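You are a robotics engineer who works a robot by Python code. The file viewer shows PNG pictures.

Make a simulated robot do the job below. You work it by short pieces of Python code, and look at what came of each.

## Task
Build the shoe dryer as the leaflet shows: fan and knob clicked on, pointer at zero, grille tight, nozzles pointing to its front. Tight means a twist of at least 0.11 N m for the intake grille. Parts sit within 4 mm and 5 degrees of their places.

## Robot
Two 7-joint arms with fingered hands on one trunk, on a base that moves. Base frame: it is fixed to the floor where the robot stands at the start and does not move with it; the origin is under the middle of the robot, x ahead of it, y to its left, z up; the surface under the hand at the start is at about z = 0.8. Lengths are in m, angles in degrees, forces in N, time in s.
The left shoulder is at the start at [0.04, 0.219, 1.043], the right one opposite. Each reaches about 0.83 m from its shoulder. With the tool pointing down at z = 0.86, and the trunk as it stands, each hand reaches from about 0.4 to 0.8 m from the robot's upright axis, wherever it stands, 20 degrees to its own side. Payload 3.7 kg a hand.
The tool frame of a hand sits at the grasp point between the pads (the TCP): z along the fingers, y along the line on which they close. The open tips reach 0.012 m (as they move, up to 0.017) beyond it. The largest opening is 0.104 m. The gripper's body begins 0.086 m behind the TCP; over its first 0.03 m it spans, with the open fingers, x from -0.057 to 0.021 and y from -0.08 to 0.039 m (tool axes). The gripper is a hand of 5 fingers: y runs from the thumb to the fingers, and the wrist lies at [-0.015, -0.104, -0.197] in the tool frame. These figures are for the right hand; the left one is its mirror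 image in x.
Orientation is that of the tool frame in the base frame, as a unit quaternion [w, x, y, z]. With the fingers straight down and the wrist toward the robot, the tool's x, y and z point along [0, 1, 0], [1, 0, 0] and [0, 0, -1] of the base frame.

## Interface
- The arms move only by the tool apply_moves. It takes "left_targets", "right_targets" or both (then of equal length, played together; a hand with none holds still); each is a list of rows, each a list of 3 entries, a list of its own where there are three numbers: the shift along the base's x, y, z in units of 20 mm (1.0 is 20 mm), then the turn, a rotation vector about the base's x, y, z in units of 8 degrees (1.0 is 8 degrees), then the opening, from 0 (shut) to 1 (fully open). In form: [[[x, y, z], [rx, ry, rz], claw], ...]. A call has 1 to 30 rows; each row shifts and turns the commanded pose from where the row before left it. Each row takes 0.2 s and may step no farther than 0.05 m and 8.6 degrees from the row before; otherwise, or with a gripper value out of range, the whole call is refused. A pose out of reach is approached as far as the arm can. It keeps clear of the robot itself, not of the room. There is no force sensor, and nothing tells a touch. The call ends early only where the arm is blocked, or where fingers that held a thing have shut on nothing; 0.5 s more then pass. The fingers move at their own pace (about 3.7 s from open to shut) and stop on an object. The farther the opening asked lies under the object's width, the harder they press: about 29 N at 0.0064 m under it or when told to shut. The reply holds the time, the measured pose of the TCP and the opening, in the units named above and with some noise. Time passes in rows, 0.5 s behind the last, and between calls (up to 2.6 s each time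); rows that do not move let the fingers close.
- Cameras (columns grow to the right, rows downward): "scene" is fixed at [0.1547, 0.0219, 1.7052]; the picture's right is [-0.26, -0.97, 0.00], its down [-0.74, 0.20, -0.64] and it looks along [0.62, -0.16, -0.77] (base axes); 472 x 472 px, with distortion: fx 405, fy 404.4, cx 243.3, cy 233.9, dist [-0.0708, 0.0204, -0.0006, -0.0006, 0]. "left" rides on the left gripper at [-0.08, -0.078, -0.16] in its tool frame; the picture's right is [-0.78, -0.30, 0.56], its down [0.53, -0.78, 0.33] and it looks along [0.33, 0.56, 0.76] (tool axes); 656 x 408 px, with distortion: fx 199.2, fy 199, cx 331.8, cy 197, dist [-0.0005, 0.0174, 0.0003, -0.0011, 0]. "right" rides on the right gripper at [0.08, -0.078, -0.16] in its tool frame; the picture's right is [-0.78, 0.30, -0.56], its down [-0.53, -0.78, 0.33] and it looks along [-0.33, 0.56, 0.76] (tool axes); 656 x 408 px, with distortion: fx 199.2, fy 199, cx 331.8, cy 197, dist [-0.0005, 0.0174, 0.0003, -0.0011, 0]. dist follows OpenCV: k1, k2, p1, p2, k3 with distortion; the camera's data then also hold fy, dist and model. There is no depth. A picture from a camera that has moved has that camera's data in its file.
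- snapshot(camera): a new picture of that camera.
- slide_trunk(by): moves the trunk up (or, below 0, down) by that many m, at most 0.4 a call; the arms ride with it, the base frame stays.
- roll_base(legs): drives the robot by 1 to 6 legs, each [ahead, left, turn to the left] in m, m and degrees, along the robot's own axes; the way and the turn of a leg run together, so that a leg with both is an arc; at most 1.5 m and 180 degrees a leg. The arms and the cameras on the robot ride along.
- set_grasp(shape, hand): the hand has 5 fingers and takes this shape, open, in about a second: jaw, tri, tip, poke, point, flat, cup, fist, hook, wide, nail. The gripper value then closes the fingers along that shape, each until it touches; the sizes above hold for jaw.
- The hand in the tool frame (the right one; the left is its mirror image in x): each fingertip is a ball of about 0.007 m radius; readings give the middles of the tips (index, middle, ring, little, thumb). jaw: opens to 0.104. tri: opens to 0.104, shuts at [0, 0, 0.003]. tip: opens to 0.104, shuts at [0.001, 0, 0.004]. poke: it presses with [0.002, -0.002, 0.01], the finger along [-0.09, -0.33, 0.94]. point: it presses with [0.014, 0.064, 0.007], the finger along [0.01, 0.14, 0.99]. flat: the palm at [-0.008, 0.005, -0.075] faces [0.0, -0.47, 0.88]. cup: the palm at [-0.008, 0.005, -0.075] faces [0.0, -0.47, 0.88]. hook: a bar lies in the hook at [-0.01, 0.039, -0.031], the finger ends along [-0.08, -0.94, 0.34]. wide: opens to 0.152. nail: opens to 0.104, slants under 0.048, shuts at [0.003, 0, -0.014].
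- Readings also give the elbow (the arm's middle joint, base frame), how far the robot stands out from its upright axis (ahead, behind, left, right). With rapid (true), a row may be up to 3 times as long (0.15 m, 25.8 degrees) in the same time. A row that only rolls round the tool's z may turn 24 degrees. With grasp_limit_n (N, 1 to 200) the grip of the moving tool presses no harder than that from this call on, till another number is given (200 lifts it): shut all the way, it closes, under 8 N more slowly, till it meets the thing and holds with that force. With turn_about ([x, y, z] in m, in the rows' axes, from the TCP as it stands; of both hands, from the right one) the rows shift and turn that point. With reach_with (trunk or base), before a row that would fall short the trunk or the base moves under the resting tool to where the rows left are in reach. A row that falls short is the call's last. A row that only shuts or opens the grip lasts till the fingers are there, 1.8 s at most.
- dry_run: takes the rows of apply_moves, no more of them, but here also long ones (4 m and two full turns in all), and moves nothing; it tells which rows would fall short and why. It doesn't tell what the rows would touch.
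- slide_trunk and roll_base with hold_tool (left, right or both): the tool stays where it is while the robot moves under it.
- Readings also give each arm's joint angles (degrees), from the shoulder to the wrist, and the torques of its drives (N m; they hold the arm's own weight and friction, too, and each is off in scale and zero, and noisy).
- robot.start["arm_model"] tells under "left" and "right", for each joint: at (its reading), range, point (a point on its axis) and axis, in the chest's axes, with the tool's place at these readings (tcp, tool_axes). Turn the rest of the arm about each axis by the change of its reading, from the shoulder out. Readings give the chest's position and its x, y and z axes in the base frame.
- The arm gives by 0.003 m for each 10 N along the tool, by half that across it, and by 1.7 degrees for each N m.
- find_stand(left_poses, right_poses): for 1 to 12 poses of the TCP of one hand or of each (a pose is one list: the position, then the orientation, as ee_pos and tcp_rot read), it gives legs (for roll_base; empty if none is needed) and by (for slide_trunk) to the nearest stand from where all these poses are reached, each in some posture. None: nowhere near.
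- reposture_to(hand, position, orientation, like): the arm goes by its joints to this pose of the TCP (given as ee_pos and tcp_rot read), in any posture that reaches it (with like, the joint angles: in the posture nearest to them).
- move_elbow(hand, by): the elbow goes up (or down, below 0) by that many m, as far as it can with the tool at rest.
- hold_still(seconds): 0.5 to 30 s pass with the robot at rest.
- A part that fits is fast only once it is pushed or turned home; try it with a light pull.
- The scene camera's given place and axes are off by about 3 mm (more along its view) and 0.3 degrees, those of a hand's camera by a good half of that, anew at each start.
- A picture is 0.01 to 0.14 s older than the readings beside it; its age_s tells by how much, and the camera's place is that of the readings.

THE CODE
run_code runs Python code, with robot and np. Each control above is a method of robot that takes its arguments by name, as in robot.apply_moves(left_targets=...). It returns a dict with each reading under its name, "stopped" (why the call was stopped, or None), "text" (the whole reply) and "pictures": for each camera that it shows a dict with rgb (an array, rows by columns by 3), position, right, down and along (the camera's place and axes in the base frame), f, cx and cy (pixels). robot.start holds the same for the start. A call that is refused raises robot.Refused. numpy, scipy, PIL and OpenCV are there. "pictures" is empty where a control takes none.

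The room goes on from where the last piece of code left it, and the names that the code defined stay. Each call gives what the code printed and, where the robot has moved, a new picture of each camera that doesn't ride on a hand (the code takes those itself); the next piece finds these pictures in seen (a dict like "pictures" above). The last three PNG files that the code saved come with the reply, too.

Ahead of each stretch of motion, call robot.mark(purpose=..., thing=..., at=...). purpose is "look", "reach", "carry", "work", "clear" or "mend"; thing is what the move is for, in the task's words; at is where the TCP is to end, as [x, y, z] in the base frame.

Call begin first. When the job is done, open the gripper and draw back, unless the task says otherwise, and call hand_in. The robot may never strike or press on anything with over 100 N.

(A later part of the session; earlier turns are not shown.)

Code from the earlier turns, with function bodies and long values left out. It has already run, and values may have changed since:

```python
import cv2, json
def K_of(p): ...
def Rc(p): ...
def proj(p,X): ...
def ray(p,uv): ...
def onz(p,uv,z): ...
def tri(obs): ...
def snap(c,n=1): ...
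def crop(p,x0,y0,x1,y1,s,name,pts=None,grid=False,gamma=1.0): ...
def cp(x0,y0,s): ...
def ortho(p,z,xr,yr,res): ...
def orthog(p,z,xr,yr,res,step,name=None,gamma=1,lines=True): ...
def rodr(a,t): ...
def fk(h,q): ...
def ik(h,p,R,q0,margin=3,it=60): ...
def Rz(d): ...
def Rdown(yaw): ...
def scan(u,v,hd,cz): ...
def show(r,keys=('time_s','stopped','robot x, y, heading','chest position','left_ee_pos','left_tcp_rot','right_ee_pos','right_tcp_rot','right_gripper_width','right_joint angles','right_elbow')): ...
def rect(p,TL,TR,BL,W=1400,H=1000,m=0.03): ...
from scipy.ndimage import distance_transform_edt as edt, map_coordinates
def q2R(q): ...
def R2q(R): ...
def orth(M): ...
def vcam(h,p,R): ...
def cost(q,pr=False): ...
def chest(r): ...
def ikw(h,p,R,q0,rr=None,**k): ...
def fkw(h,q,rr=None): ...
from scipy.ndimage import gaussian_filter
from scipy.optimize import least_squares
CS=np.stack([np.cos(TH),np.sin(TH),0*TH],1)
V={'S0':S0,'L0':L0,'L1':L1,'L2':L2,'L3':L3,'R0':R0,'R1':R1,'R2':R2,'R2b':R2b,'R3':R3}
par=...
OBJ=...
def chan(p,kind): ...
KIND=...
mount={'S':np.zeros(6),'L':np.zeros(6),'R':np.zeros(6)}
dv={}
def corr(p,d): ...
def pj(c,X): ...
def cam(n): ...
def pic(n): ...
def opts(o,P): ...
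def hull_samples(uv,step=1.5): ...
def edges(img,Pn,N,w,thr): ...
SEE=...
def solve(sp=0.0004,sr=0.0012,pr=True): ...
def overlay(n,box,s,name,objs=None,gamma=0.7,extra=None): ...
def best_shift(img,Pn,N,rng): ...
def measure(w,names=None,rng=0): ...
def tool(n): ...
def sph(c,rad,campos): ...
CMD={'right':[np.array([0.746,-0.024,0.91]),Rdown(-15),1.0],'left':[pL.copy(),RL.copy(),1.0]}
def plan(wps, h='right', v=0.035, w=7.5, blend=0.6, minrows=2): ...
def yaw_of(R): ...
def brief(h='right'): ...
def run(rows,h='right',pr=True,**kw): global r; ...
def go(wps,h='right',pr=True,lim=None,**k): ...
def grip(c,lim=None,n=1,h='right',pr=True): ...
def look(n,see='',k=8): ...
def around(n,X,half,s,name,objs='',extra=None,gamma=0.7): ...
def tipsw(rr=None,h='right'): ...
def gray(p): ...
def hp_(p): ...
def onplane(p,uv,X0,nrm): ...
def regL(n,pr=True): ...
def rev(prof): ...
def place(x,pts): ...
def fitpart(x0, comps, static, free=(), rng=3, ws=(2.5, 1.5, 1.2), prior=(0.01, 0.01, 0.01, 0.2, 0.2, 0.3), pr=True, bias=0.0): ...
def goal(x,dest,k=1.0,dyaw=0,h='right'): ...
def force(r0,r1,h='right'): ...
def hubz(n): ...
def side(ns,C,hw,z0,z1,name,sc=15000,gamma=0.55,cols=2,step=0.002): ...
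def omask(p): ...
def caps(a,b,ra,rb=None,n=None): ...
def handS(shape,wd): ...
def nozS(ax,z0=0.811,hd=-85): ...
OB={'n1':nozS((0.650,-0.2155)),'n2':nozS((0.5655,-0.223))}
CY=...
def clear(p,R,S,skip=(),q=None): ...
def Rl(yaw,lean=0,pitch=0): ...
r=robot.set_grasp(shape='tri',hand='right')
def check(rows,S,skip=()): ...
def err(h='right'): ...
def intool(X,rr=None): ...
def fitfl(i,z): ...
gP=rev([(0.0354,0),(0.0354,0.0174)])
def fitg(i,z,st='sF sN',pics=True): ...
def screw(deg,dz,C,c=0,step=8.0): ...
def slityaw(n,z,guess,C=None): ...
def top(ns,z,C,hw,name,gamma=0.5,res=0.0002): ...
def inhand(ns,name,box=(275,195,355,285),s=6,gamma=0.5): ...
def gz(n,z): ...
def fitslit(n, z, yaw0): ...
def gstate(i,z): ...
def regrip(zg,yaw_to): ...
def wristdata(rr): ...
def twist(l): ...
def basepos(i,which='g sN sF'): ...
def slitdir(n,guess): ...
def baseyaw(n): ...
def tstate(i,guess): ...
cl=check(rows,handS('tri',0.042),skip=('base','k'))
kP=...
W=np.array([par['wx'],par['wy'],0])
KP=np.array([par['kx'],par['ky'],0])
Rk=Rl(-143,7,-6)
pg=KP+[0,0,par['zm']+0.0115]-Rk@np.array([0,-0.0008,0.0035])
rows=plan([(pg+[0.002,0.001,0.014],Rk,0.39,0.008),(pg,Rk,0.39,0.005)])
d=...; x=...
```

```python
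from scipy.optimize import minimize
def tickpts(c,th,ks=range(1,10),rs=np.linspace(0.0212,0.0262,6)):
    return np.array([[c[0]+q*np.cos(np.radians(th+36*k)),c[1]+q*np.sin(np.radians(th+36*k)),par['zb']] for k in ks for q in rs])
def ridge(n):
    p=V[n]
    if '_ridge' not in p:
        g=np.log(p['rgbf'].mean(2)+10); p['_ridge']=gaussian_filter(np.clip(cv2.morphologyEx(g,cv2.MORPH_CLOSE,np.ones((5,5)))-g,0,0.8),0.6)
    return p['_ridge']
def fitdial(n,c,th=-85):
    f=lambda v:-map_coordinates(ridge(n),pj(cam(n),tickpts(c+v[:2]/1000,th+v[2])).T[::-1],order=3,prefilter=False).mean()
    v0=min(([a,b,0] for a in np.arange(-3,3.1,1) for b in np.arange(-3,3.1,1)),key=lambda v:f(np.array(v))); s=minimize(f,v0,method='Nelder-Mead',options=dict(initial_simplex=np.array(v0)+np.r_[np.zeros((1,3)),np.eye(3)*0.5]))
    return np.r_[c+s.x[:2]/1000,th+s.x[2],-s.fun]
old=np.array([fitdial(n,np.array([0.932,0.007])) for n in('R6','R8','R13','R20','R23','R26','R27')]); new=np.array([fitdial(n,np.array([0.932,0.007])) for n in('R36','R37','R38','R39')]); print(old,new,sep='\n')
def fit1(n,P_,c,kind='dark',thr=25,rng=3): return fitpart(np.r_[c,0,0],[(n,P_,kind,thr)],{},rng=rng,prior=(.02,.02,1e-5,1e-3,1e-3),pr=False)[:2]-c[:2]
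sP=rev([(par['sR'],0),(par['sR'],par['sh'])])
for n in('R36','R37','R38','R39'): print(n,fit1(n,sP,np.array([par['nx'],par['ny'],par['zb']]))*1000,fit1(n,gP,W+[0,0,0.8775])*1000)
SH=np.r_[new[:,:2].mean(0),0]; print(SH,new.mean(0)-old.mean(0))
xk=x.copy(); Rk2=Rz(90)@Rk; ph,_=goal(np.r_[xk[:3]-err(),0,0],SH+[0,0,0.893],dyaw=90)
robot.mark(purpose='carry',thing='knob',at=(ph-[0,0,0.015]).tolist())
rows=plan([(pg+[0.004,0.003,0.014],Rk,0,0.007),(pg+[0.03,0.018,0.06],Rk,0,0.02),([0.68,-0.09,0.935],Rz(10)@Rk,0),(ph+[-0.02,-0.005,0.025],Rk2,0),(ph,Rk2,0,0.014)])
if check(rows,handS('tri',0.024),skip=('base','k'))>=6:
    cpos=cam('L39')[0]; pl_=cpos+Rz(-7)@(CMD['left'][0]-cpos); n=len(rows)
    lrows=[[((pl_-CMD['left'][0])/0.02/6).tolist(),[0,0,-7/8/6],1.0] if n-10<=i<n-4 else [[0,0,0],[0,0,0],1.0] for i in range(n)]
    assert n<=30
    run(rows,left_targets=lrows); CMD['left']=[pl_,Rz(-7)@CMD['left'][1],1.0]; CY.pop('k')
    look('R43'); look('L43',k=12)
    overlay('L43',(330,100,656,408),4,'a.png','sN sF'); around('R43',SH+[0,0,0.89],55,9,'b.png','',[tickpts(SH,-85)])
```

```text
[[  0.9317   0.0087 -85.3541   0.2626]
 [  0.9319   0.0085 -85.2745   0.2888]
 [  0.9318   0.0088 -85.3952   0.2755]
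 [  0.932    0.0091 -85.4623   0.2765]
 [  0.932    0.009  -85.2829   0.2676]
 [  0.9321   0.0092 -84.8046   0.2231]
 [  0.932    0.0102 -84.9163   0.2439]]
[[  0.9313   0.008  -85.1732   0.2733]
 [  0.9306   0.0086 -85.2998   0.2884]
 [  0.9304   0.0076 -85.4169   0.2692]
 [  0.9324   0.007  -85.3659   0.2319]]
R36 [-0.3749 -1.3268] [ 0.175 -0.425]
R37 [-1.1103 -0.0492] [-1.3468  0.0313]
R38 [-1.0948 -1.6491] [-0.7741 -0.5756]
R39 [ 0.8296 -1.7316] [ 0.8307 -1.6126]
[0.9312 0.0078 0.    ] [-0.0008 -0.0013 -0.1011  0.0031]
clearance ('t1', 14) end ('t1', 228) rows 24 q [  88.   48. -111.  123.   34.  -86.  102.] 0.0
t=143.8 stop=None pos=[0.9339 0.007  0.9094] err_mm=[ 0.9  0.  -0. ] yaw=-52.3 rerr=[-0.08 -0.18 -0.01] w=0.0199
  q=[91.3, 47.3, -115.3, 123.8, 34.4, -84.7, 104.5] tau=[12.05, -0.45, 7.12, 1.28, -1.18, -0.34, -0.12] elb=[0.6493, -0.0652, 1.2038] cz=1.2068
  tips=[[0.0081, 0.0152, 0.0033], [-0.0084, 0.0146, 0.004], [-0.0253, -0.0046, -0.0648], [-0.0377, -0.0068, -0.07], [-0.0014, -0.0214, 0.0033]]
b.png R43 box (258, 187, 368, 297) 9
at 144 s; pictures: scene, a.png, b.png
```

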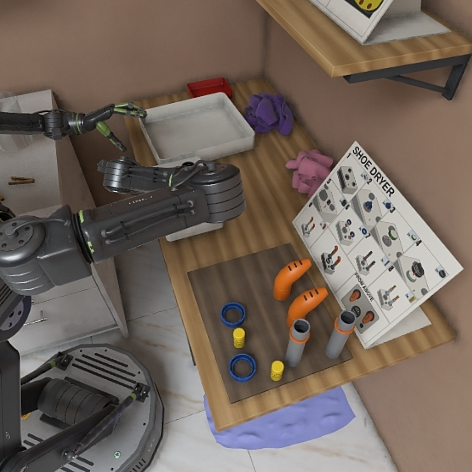

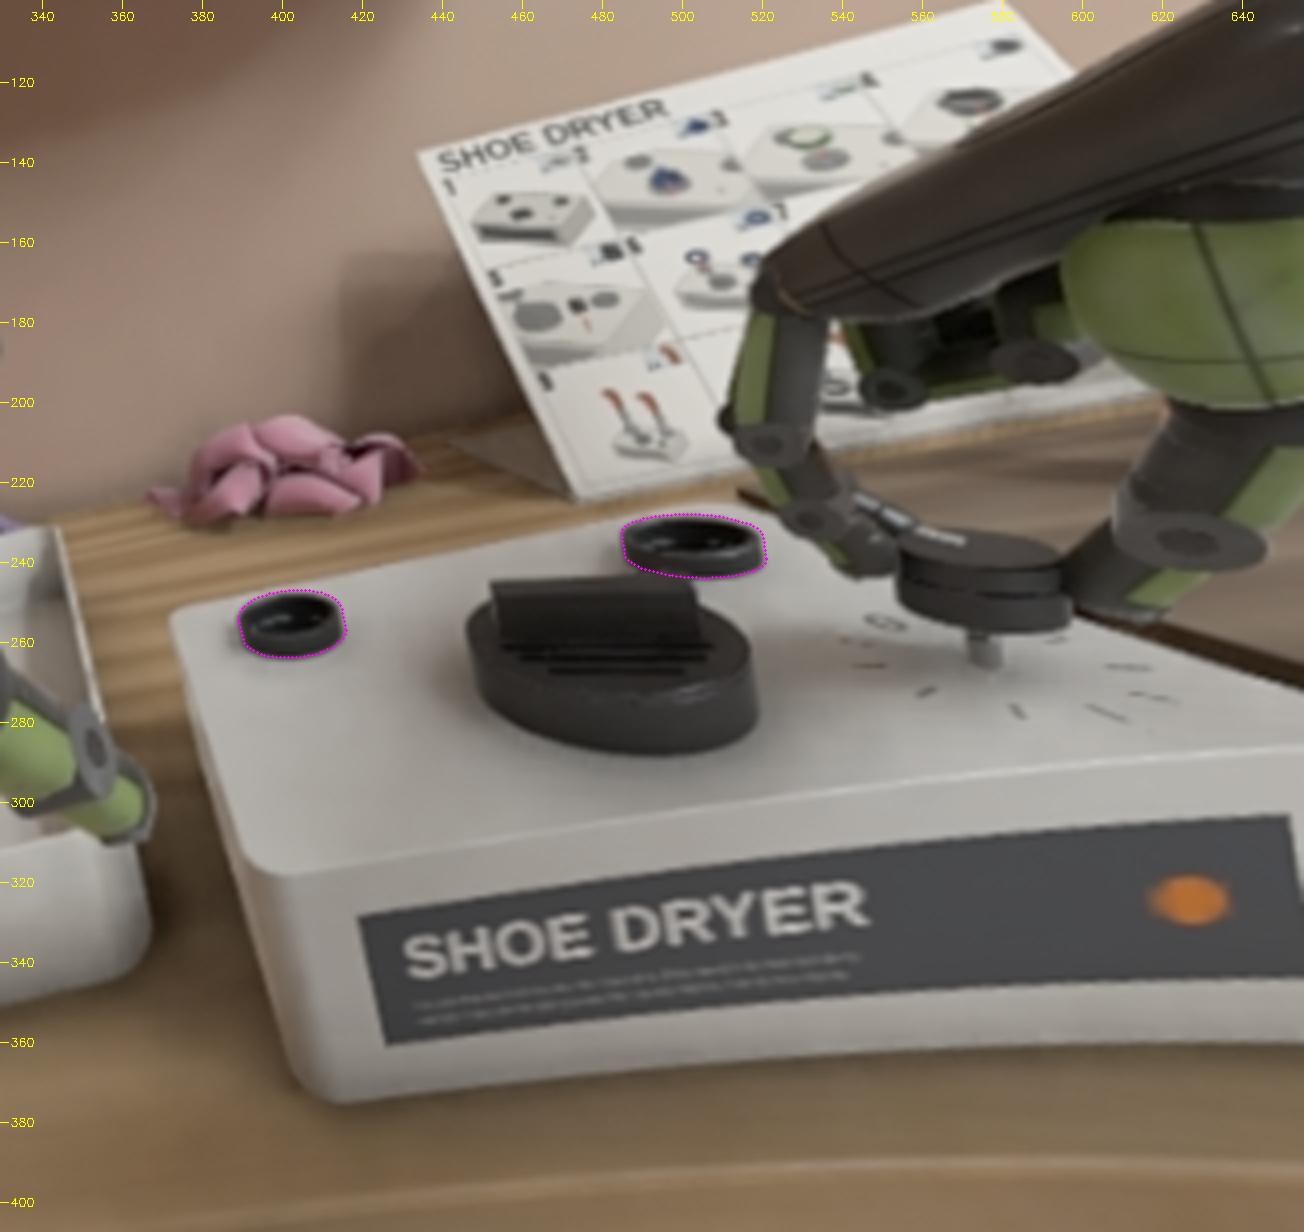

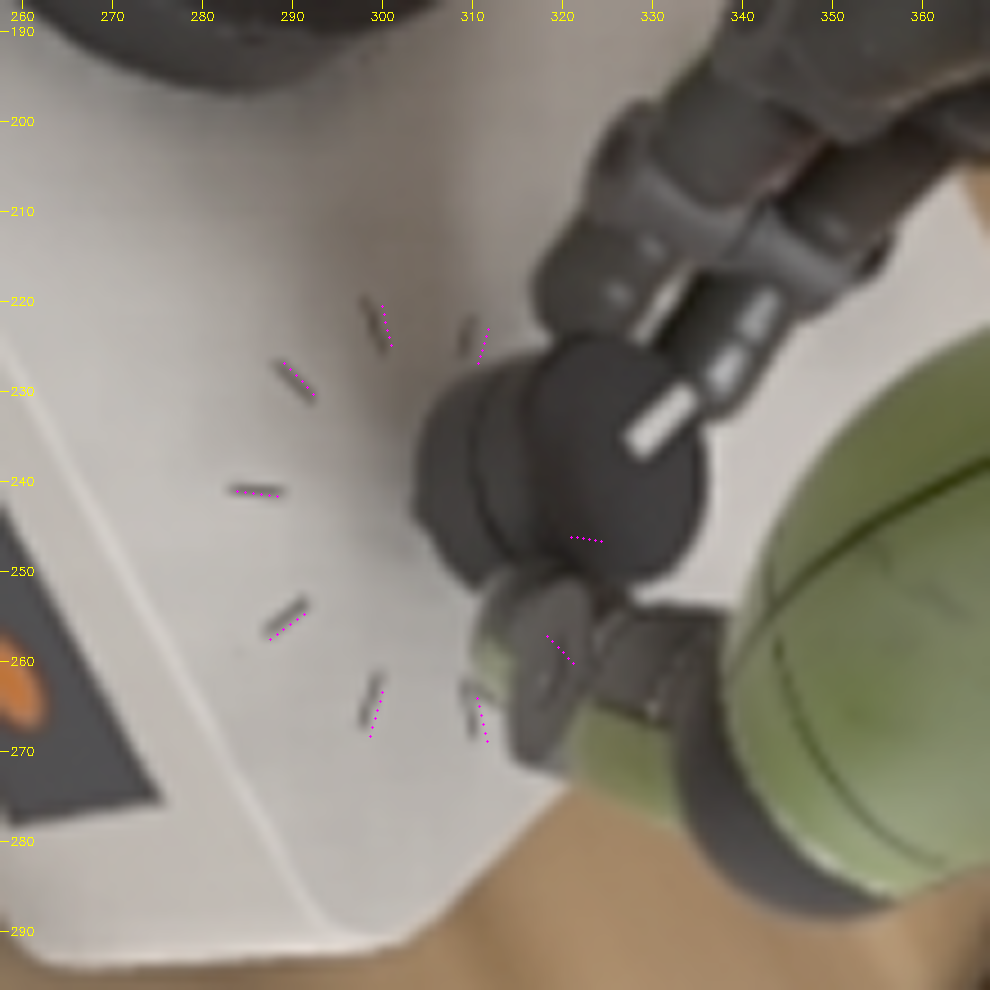

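```python
par0=dict(par)
for a,b in(('wx','wy'),('nx','ny'),('fx','fy')): par[a]-=0.0006; par[b]-=0.0009
W=np.array([par['wx'],par['wy'],0]); SH=np.array([0.9313,0.0079,0]); TH0=-85.25
par['gz0']=0.8775; OBJ['gB']=('wx','wy',[('gR',('gz0',)),('gR',('gz0','gh'))]); KIND['gB']='dark'
def fitdial(n,ks):
    c=SH[:2]; f=lambda v:-map_coordinates(ridge(n),pj(cam(n),tickpts(c+v[:2]/1000,TH0,ks)).T[::-1],order=3,prefilter=False).mean()
    v0=min(([a,b] for a in np.arange(-2.5,2.6,.5) for b in np.arange(-2.5,2.6,.5)),key=lambda v:f(np.array(v))); s=minimize(f,v0,method='Nelder-Mead',options=dict(initial_simplex=np.array(v0)+np.r_[np.zeros((1,2)),np.eye(2)*0.3]))
    return pj(cam(n),np.r_[c+s.x/1000,par['zb']])[0]
def regB(n,objs,ks=None,pr=True):
    dv.setdefault(n,np.zeros(6))
    for w in(3,1.5):
        es=[]
        for o in objs.split():
            X=opts(o,par); Pn,N=hull_samples(pj(cam(n),X),1.0); es.append((X,)+edges(chan(V[n],KIND[o]),Pn,N,w,25 if KIND[o]=='dark' else 6))
        uv=fitdial(n,ks) if ks else None
        def f(d,sep=False):
            c=corr(V[n],mount[n[0]]+d); o=[((pj(c,X)@N.T).max(0)-(e*N).sum(1))/0.3 for X,e,N in es]
            pt=(pj(c,SH+[0,0,par['zb']])[0]-uv)/0.025 if ks else np.zeros(2)
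            if sep: return [(len(v),round(float(np.median(abs(v)))*.3,2)) for v in o if len(v)],pt*0.025
            o=np.concatenate(o) if o else np.zeros(0); return np.r_[np.sign(o)*np.sqrt(np.log1p(o*o)),pt,3*d/np.r_[[.0006]*3,[.002]*3]]
        dv[n]=least_squares(f,dv[n],x_scale=1e-3).x
    if pr: print('regB',n,(dv[n][:3]*1000).round(2),np.degrees(dv[n][3:]).round(2),f(dv[n],True))
def pointer(n,x,guess):
    a,b=np.meshgrid(np.linspace(-0.003,0.0125,80),np.linspace(-0.005,0.005,50)); L_=np.c_[a.ravel(),b.ravel(),np.full(a.size,0.0178)]
    I=map_coordinates(V[n]['rgbf'].mean(2),pj(cam(n),place(np.r_[x[:5],np.radians(guess)],L_)).T[::-1],order=3).reshape(a.shape)
    w=np.clip(I-0.5*(I.max()+np.percentile(I,20)),0,None); s=(a[0]>0.004)&(a[0]<0.0115); cb=(w*b).sum(0)[s]/w.sum(0)[s]; k=np.polyfit(a[0][s],cb,1)
    return guess+np.degrees(np.arctan(k[0])),guess+np.degrees(np.arctan2(cb.mean(),a[0][s].mean()))
kP=rev([(0.0140,0),(0.0140,0.016),(0.0130,0.0172)]); shP=rev([(0.0032,0),(0.0032,0.008)])+SH+[0,0,par['zb']]
def fitk(i,z,ksR=(2,3,4,5,6,7),ksL=(2,3,4,5,6,7),g=-85):
    R_,L_=f'R{i}',f'L{i}'
    if R_ not in V: look(R_); look(L_)
    regB(R_,'gB',ksR); regB(L_,'gB sF sN',ksL)
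    x=fitpart(np.r_[SH+[0,0,z],0,0],[(R_,kP,'dark',20),(L_,kP,'dark',12)],{},rng=2,prior=(.01,.01,.01,.12,.12))
    print('offset mm',((x[:2]-SH[:2])*1000).round(2),'pointer',np.round(pointer(R_,x,g),1))
    ex=[place(x,kP),tickpts(SH,TH0,range(10))]
    around(R_,SH+[0,0,z+0.003],36,12,'a.png','',ex,0.55); around(L_,SH+[0,0,0.89],(55,32),11,'b.png','',ex+[shP[::4]],0.55); return x
x=fitk(43,0.893); print('on mat',pointer('R41',xk,185))
```

```text
regB R43 [0.69 0.15 0.1 ] [-0.07  0.1   0.13] ([(160, 0.14)], array([-0.0335,  0.0261]))
regB L43 [ 0.62 -0.62  0.62] [0.11 0.07 0.02] ([(114, 0.57), (72, 0.15), (71, 0.1)], array([-0.0194,  0.0319]))
part [0.9307 0.0062 0.8933] tilt [-4.46  0.89] [(58, 0.16), (86, 0.1)]
offset mm [-0.64 -1.71] pointer [-79.6 -84.8]
a.png R43 box (280, 204, 352, 276) 12
b.png L43 box (520, 223, 630, 287) 11
on mat (np.float64(187.59125584934446), np.float64(186.55571974099905))
at 144 s; pictures: a.png, b.png
```

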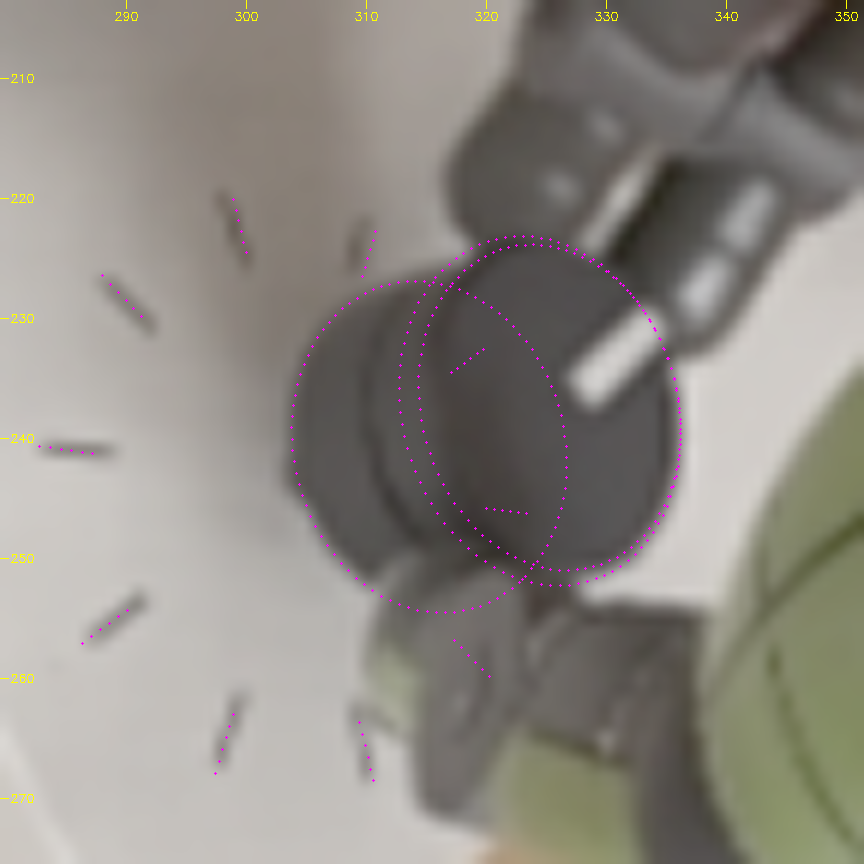

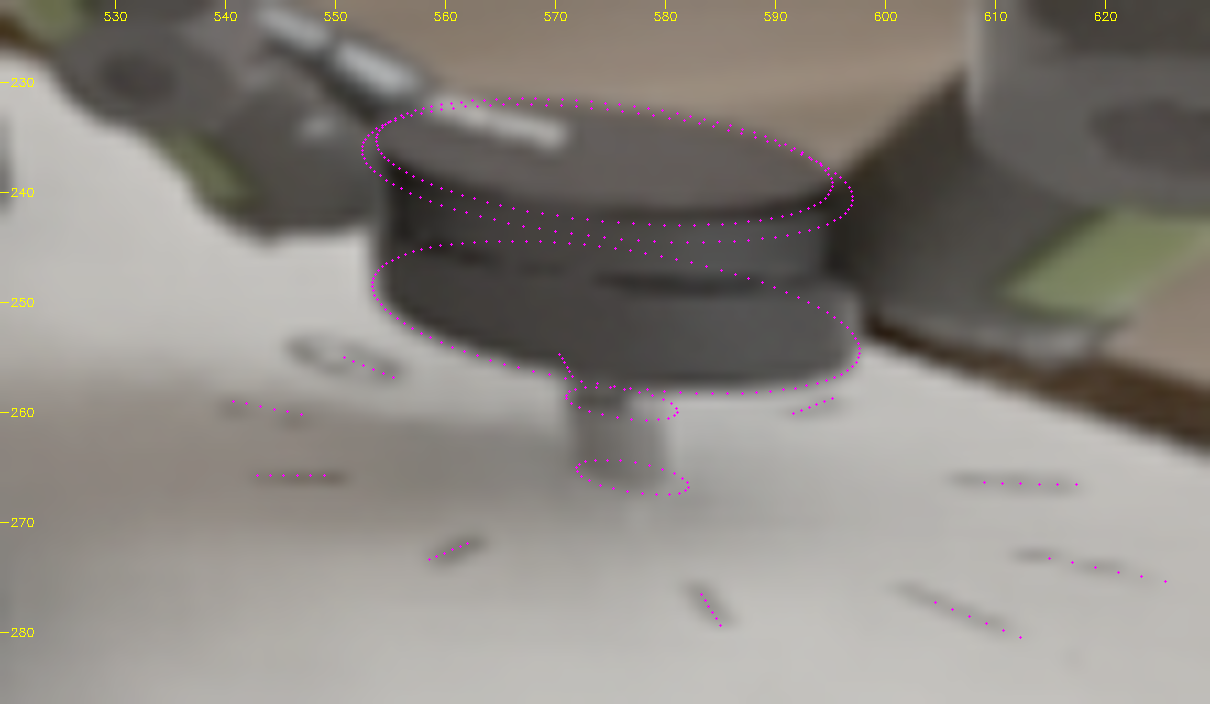

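```python
def tickpts(c,th,ks=range(1,10),rs=np.linspace(0.0198,0.0258,7)):
    return np.array([[c[0]+q*np.cos(np.radians(th+36*k)),c[1]+q*np.sin(np.radians(th+36*k)),par['zb']] for k in ks for q in rs])
kP=rev([(0.0139,0),(0.0139,0.008),(0.0132,0.0177)]); shP=rev([(0.003,0),(0.003,0.009)])+SH+[0,0,par['zb']]
x=fitk(43,0.893)
inhand(['R41','R42','R43'],'c.png',(298,215,343,260),10)
```

```text
regB R43 [0.75 0.15 0.11] [-0.06  0.1   0.1 ] ([(159, 0.1)], array([-0.023 ,  0.0229]))
regB L43 [ 0.62 -0.67  0.68] [0.1  0.07 0.  ] ([(114, 0.59), (72, 0.2), (71, 0.1)], array([-0.0197,  0.0271]))
part [0.9309 0.0062 0.893 ] tilt [-3.2  -0.78] [(58, 0.12), (86, 0.1)]
offset mm [-0.4  -1.65] pointer [-79.8 -83.6]
a.png R43 box (280, 204, 352, 276) 12
b.png L43 box (520, 223, 630, 287) 11
at 144 s; pictures: a.png, b.png, c.png
```

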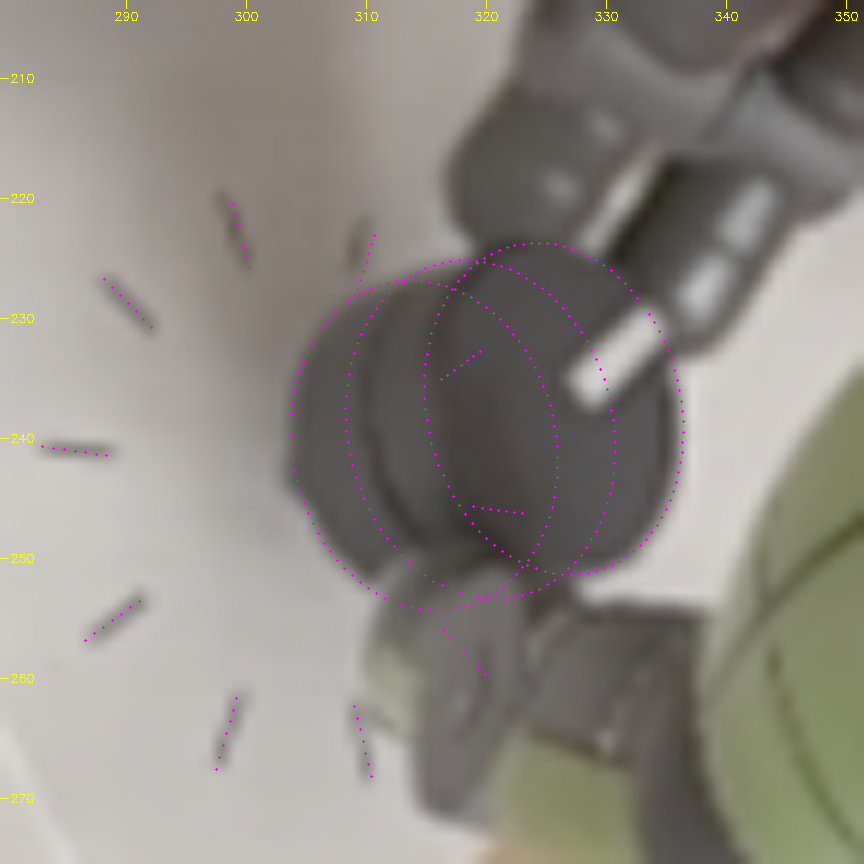

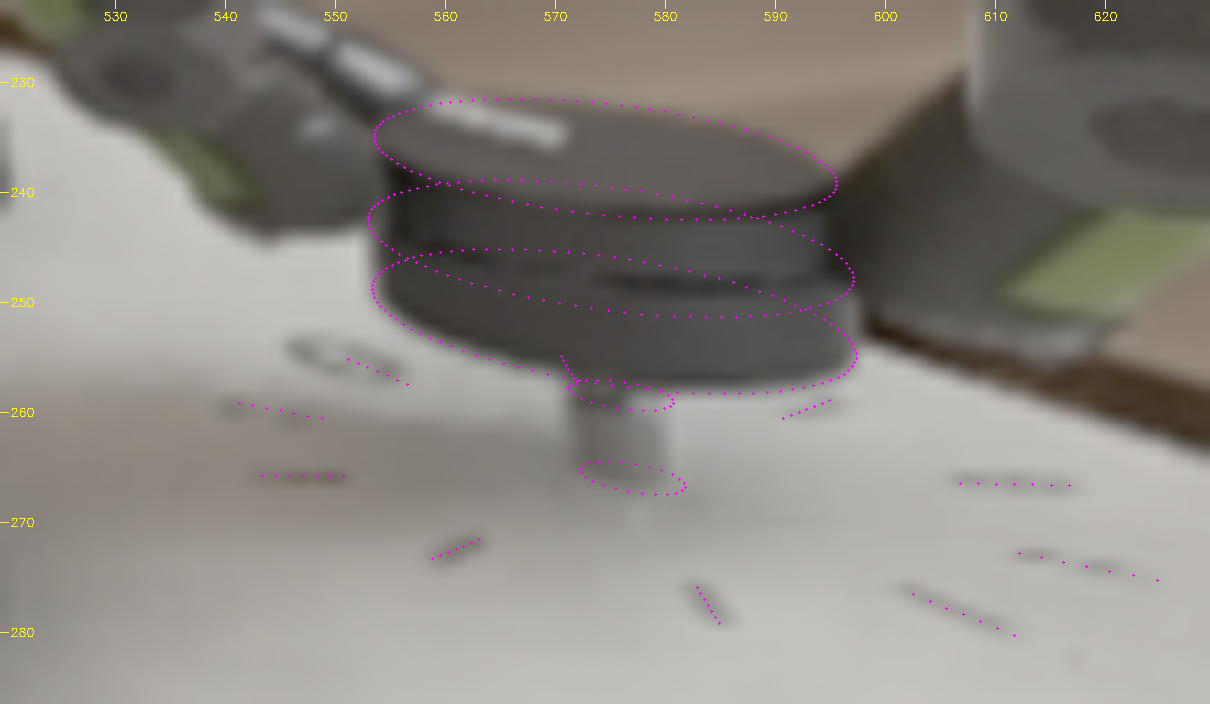

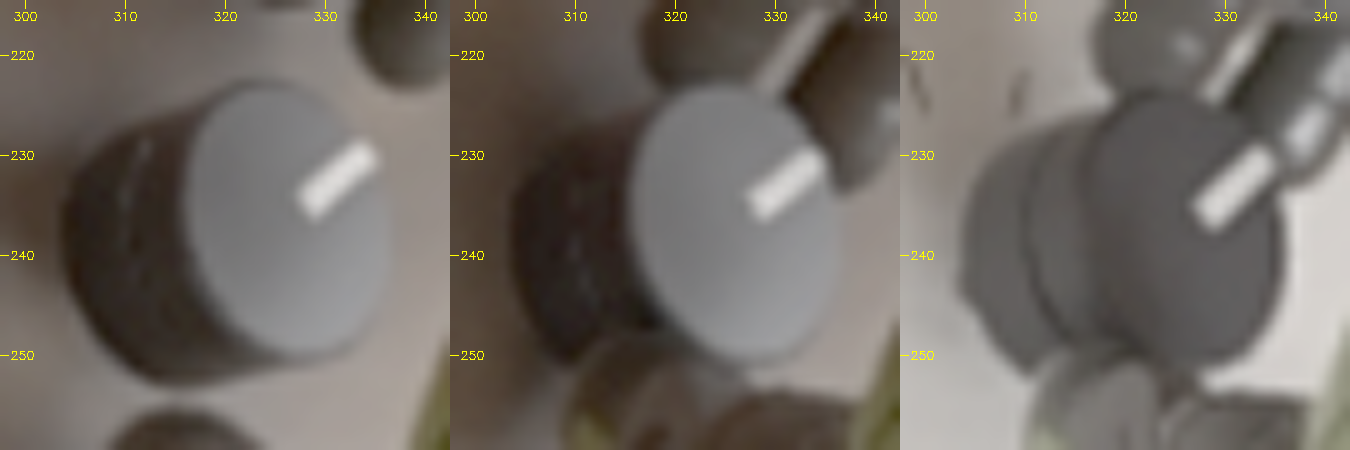

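```python
def tickpts(c,th,ks=range(1,10),rs=np.linspace(0.020,0.026,7)):
    return np.array([[c[0]+q*np.cos(np.radians(th+(180+35*(k-5) if k else 0))),c[1]+q*np.sin(np.radians(th+(180+35*(k-5) if k else 0))),par['zb']] for k in ks for q in rs])
SH=np.array([0.9313,0.0073,0]); TH0=-85.1
kP=rev([(0.0139,0),(0.0139,0.010),(0.0130,0.0180)]); shP=rev([(0.003,0),(0.003,0.009)])+SH+[0,0,par['zb']]
x=fitk(43,0.893)
pa=np.mean(pointer('R43',x,-85))
p1,R1_=goal(x,SH+[0,0,0.8885],0.7,dyaw=TH0-pa)
go([(p1,R1_,0,0.003)]); x=fitk(44,0.8885)
```

```text
regB R43 [ 0.73  0.22 -0.11] [-0.08  0.1   0.15] ([(159, 0.11)], array([-0.0336,  0.038 ]))
regB L43 [ 0.54 -0.67  0.44] [0.11 0.08 0.01] ([(115, 0.59), (72, 0.11), (70, 0.1)], array([-0.0107,  0.0313]))
part [0.9308 0.0064 0.8928] tilt [-2.76 -1.24] [(59, 0.13), (86, 0.1)]
offset mm [-0.5  -0.94] pointer [-80.  -83.1]
a.png R43 box (280, 204, 352, 276) 12
b.png L43 box (519, 222, 629, 286) 11
t=144.9 stop=None pos=[0.9327 0.0074 0.9061] err_mm=[-1.1  0.2  1. ] yaw=-55.9 rerr=[ 0.14 -0.02  0.03] w=0.021
  q=[90.6, 46.4, -113.8, 121.8, 38.0, -85.4, 105.7] tau=[13.19, 0.32, 7.13, 1.21, -1.06, -0.41, -0.16] elb=[0.6582, -0.059, 1.2032] cz=1.2068
  tips=[[0.0081, 0.0152, 0.0033], [-0.0086, 0.0137, 0.0048], [-0.0253, -0.0046, -0.0648], [-0.0377, -0.0068, -0.07], [0.0006, -0.0209, 0.003]]
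regB R44 [ 0.51 -0.09  0.46] [-0.05  0.08  0.18] ([(162, 0.18)], array([-0.0455,  0.0228]))
regB L44 [ 0.51 -0.62  0.41] [0.11 0.09 0.03] ([(117, 0.67), (72, 0.12), (71, 0.09)], array([-0.0097,  0.0335]))
part [0.9316 0.0079 0.8896] tilt [-1.22 -0.54] [(50, 0.15), (85, 0.09)]
offset mm [0.28 0.57] pointer [-86.7 -88.2]
a.png R44 box (281, 204, 353, 276) 12
b.png L44 box (520, 222, 630, 286) 11
at 145 s; pictures: scene, a.png, b.png
```

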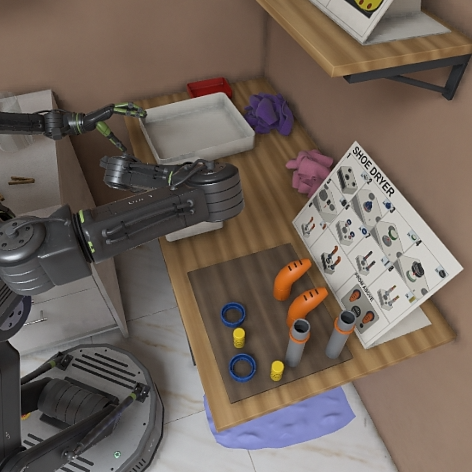

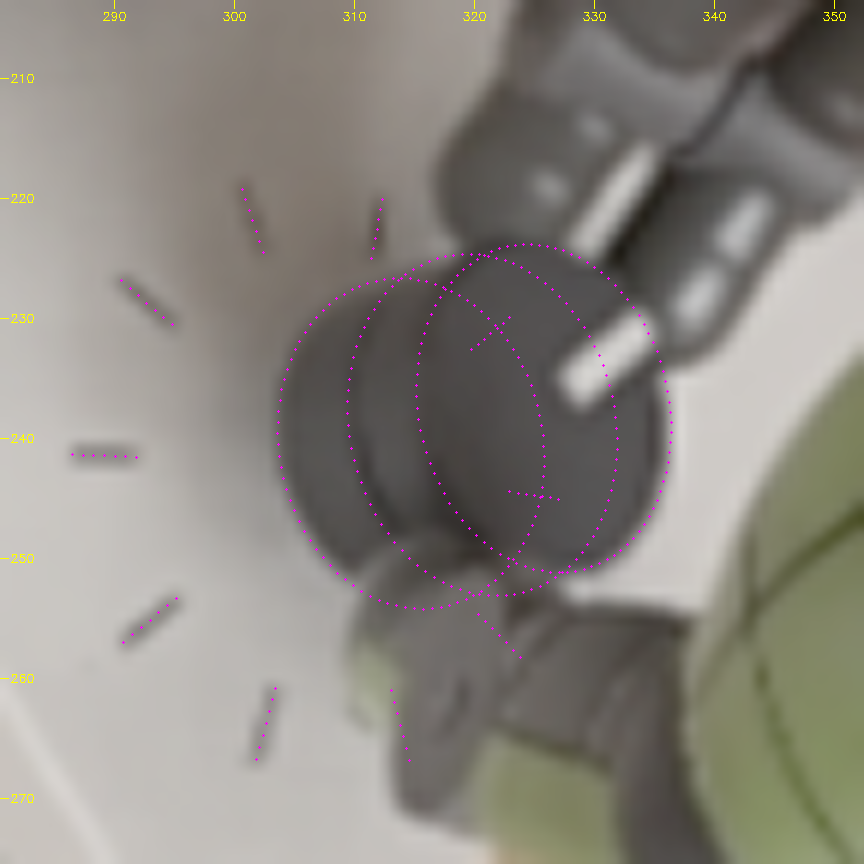

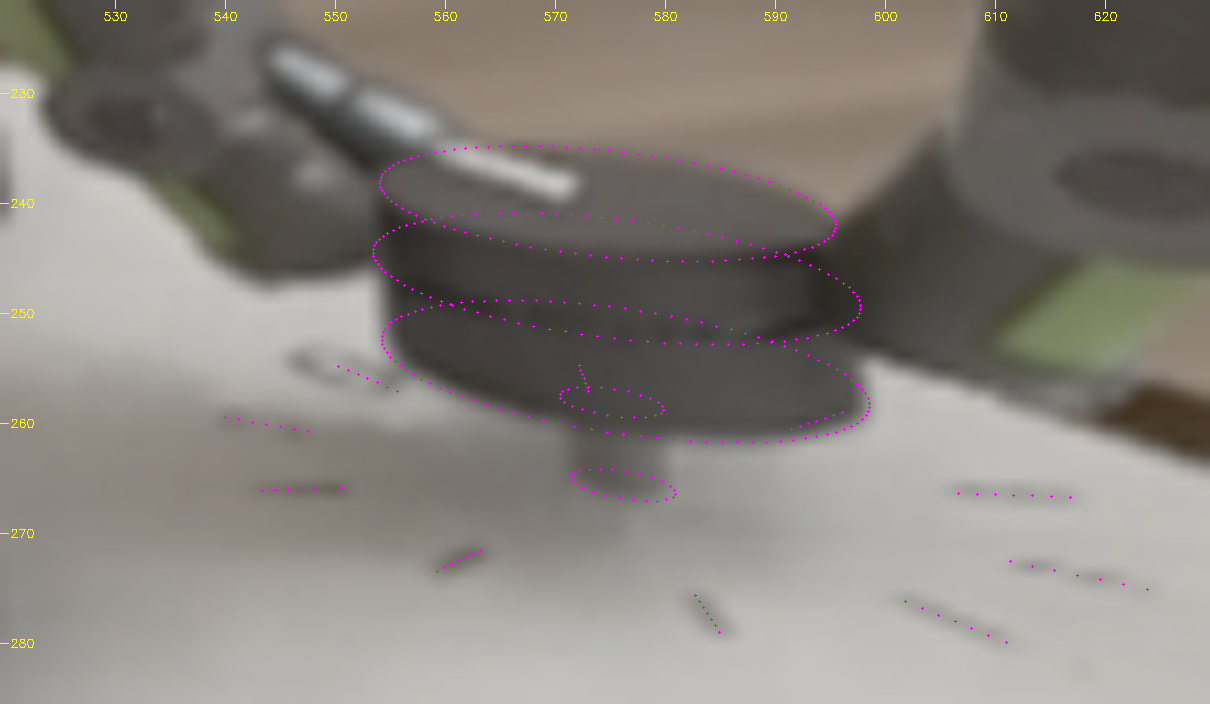

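```python
r0=r
p1,R1_=goal(x,SH+[0,0,0.8870],0.5,dyaw=2); p2,_=goal(x,SH+[0,0,0.8790],0.5,dyaw=2)
go([(p1,R1_,0,0.002),(p2,R1_,0,0.003)]); print(force(r0,r)); x=fitk(45,0.880)
```

```text
t=146.4 stop=None pos=[0.934  0.0073 0.8947] err_mm=[0.4 0.7 0.3] yaw=-54.0 rerr=[ 0.32 -0.2  -0.1 ] w=0.021
  q=[89.5, 47.0, -114.3, 121.1, 36.6, -82.9, 104.4] tau=[12.86, 0.3, 7.08, 2.13, -1.02, -0.3, -0.17] elb=[0.6521, -0.063, 1.1973] cz=1.2068
  tips=[[0.0081, 0.0152, 0.0033], [-0.0086, 0.0137, 0.0048], [-0.0253, -0.0046, -0.0648], [-0.0377, -0.0068, -0.07], [0.0006, -0.0209, 0.003]]
[-0.5  1.2  0.8]
regB R45 [0.24 0.19 0.21] [-0.09  0.03  0.17] ([(155, 0.12)], array([-0.0421,  0.0331]))
regB L45 [ 0.54 -0.52  0.47] [0.12 0.09 0.04] ([(114, 0.69), (72, 0.11), (71, 0.1)], array([-0.0183,  0.0415]))
part [0.9316 0.0079 0.881 ] tilt [-8.26  0.28] [(38, 0.19), (57, 0.29)]
offset mm [0.28 0.56] pointer [-83.4 -86.1]
a.png R45 box (282, 203, 354, 275) 12
b.png L45 box (520, 222, 630, 286) 11
at 146 s; pictures: scene, a.png, b.png
```

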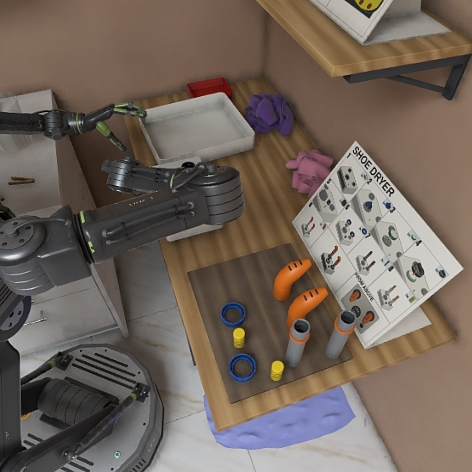

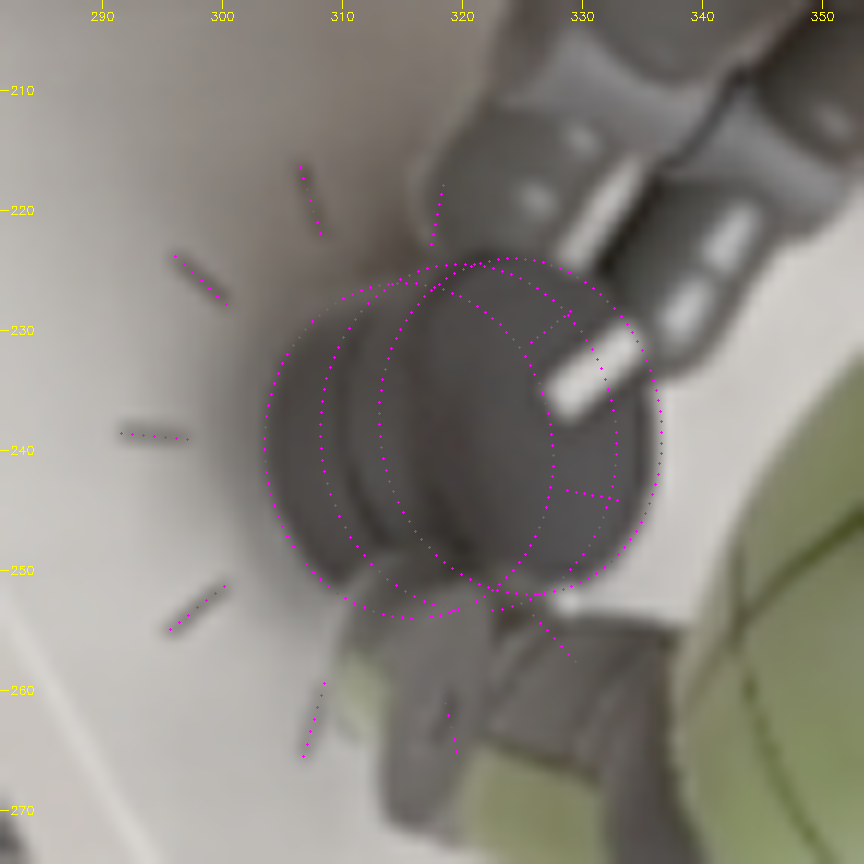

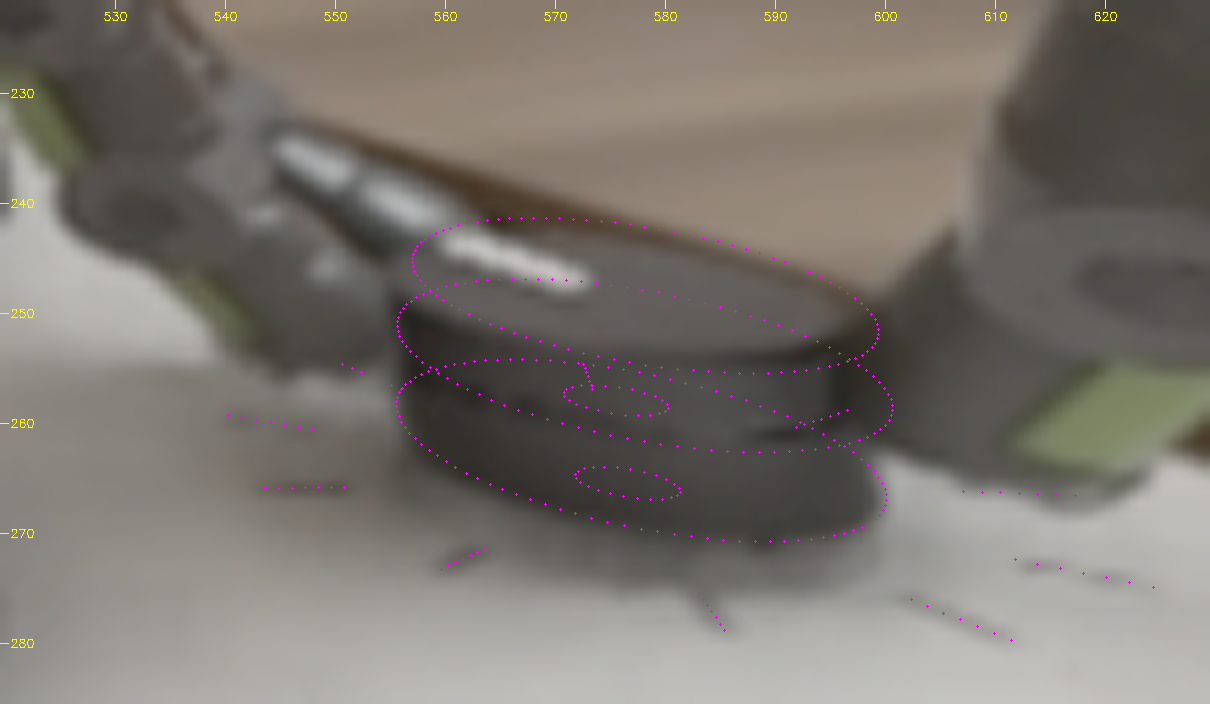

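```python
robot.mark(purpose='work',thing='knob',at=(CMD['right'][0]-[0,0,0.003]).tolist())
pk=CMD['right'][0].copy(); ty=CMD['right'][1][:,1]*[1,1,0]
go([(pk+[0,0,-0.002],None,0,0.002),(pk+[0,0,-0.009]-0.0015*ty,None,0,0.003)],lim=20); print(force(r0,r))
look('R46'); look('L46'); regB('R46','gB',(3,4,5,6)); regB('L46','gB sF sN',(3,4,5))
side(['L44','L45','L46'],SH,0.028,0.866,0.915,'b.png',sc=9000,cols=3,step=0.002)
inhand(['R44','R45','R46'],'a.png',(290,210,345,265),9)
```

```text
t=147.7 stop=None pos=[0.9323 0.0066 0.8928] err_mm=[-0.4 -1.2  7.4] yaw=-54.1 rerr=[ 0.03 -0.42 -0.19] w=0.0184
  q=[88.8, 46.9, -114.3, 120.8, 35.7, -82.8, 104.8] tau=[7.86, 0.08, 3.61, 1.16, 0.19, 0.55, -0.19] elb=[0.6541, -0.064, 1.197] cz=1.2079
  tips=[[0.008, 0.0141, 0.0033], [-0.0075, 0.0142, 0.0038], [-0.0253, -0.0046, -0.0648], [-0.0377, -0.0068, -0.07], [-0.0003, -0.0204, 0.0032]]
[  1.8   0.7 -13.6]
regB R46 [ 0.58 -0.35 -0.03] [-0.01  0.08  0.2 ] ([(155, 0.18)], array([-0.0449,  0.0331]))
regB L46 [ 0.54 -0.64  0.46] [0.12 0.08 0.03] ([(112, 0.57), (72, 0.12), (68, 0.09)], array([-0.0132,  0.0363]))
at 148 s; pictures: scene, b.png, a.png
```

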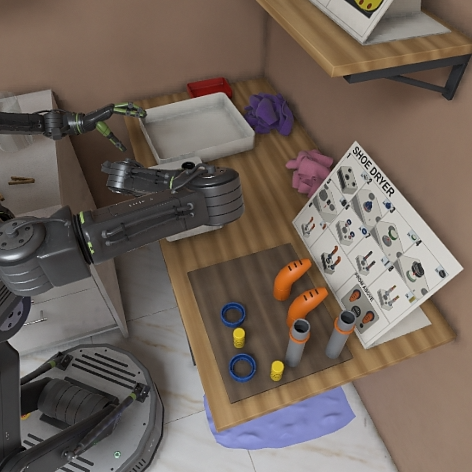

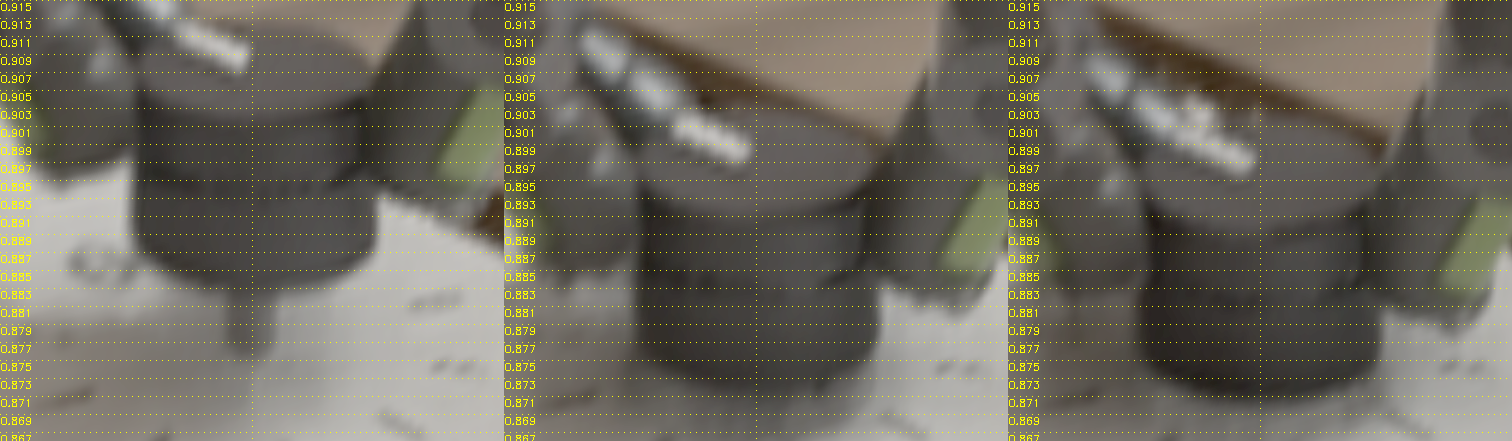

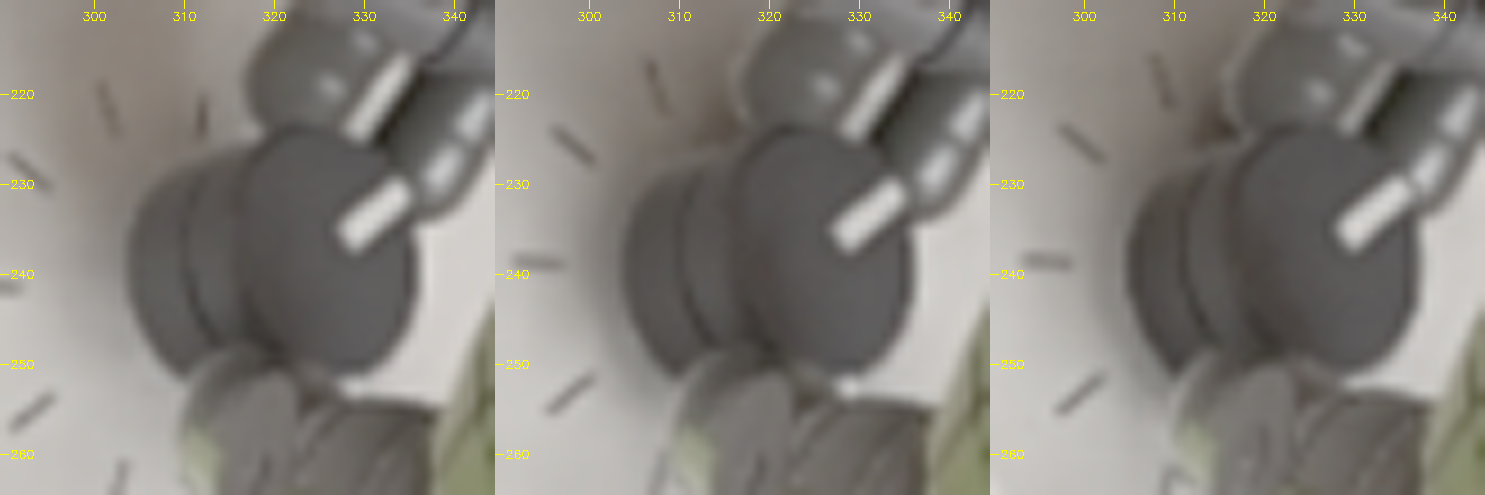

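```python
go([(pk+[0,0,0.0018],None,0,0.004)]); print(force(r0,r))
look('R47'); look('L47'); regB('R47','gB',(3,4,5,6)); regB('L47','gB sF sN',(3,4,5))
side(['L45','L46','L47'],SH,0.028,0.866,0.915,'b.png',sc=9000,cols=3,step=0.002)
inhand(['R45','R46','R47'],'a.png',(290,210,345,265),9)
for n in('R46','R47'): print(pointer(n,np.r_[SH+[0,0,0.8785],0,0],-85))
```

```text
t=149.2 stop=None pos=[0.9331 0.0057 0.8944] err_mm=[-0.5 -0.9 -1.8] yaw=-54.0 rerr=[ 0.29 -0.09 -0.11] w=0.0178
  q=[90.1, 46.8, -115.4, 121.2, 36.6, -82.4, 105.0] tau=[15.69, 0.24, 9.86, 1.28, -1.76, -0.67, -0.17] elb=[0.6537, -0.0602, 1.202] cz=1.2075
  tips=[[0.0086, 0.0149, 0.0041], [-0.0086, 0.0135, 0.0043], [-0.0253, -0.0046, -0.0648], [-0.0377, -0.0068, -0.07], [0.0008, -0.0203, 0.0036]]
[-0.2  0.4  7.6]
regB R47 [ 0.88  0.3  -0.09] [-0.1   0.12  0.22] ([(159, 0.18)], array([-0.0506,  0.0436]))
regB L47 [ 0.59 -0.59  0.57] [0.11 0.08 0.02] ([(111, 0.57), (72, 0.16), (71, 0.11)], array([-0.0186,  0.0319]))
(np.float64(-85.40030481873198), np.float64(-84.57485802762149))
(np.float64(-85.50123758982082), np.float64(-84.55680772330803))
at 149 s; pictures: scene, b.png, a.png
```

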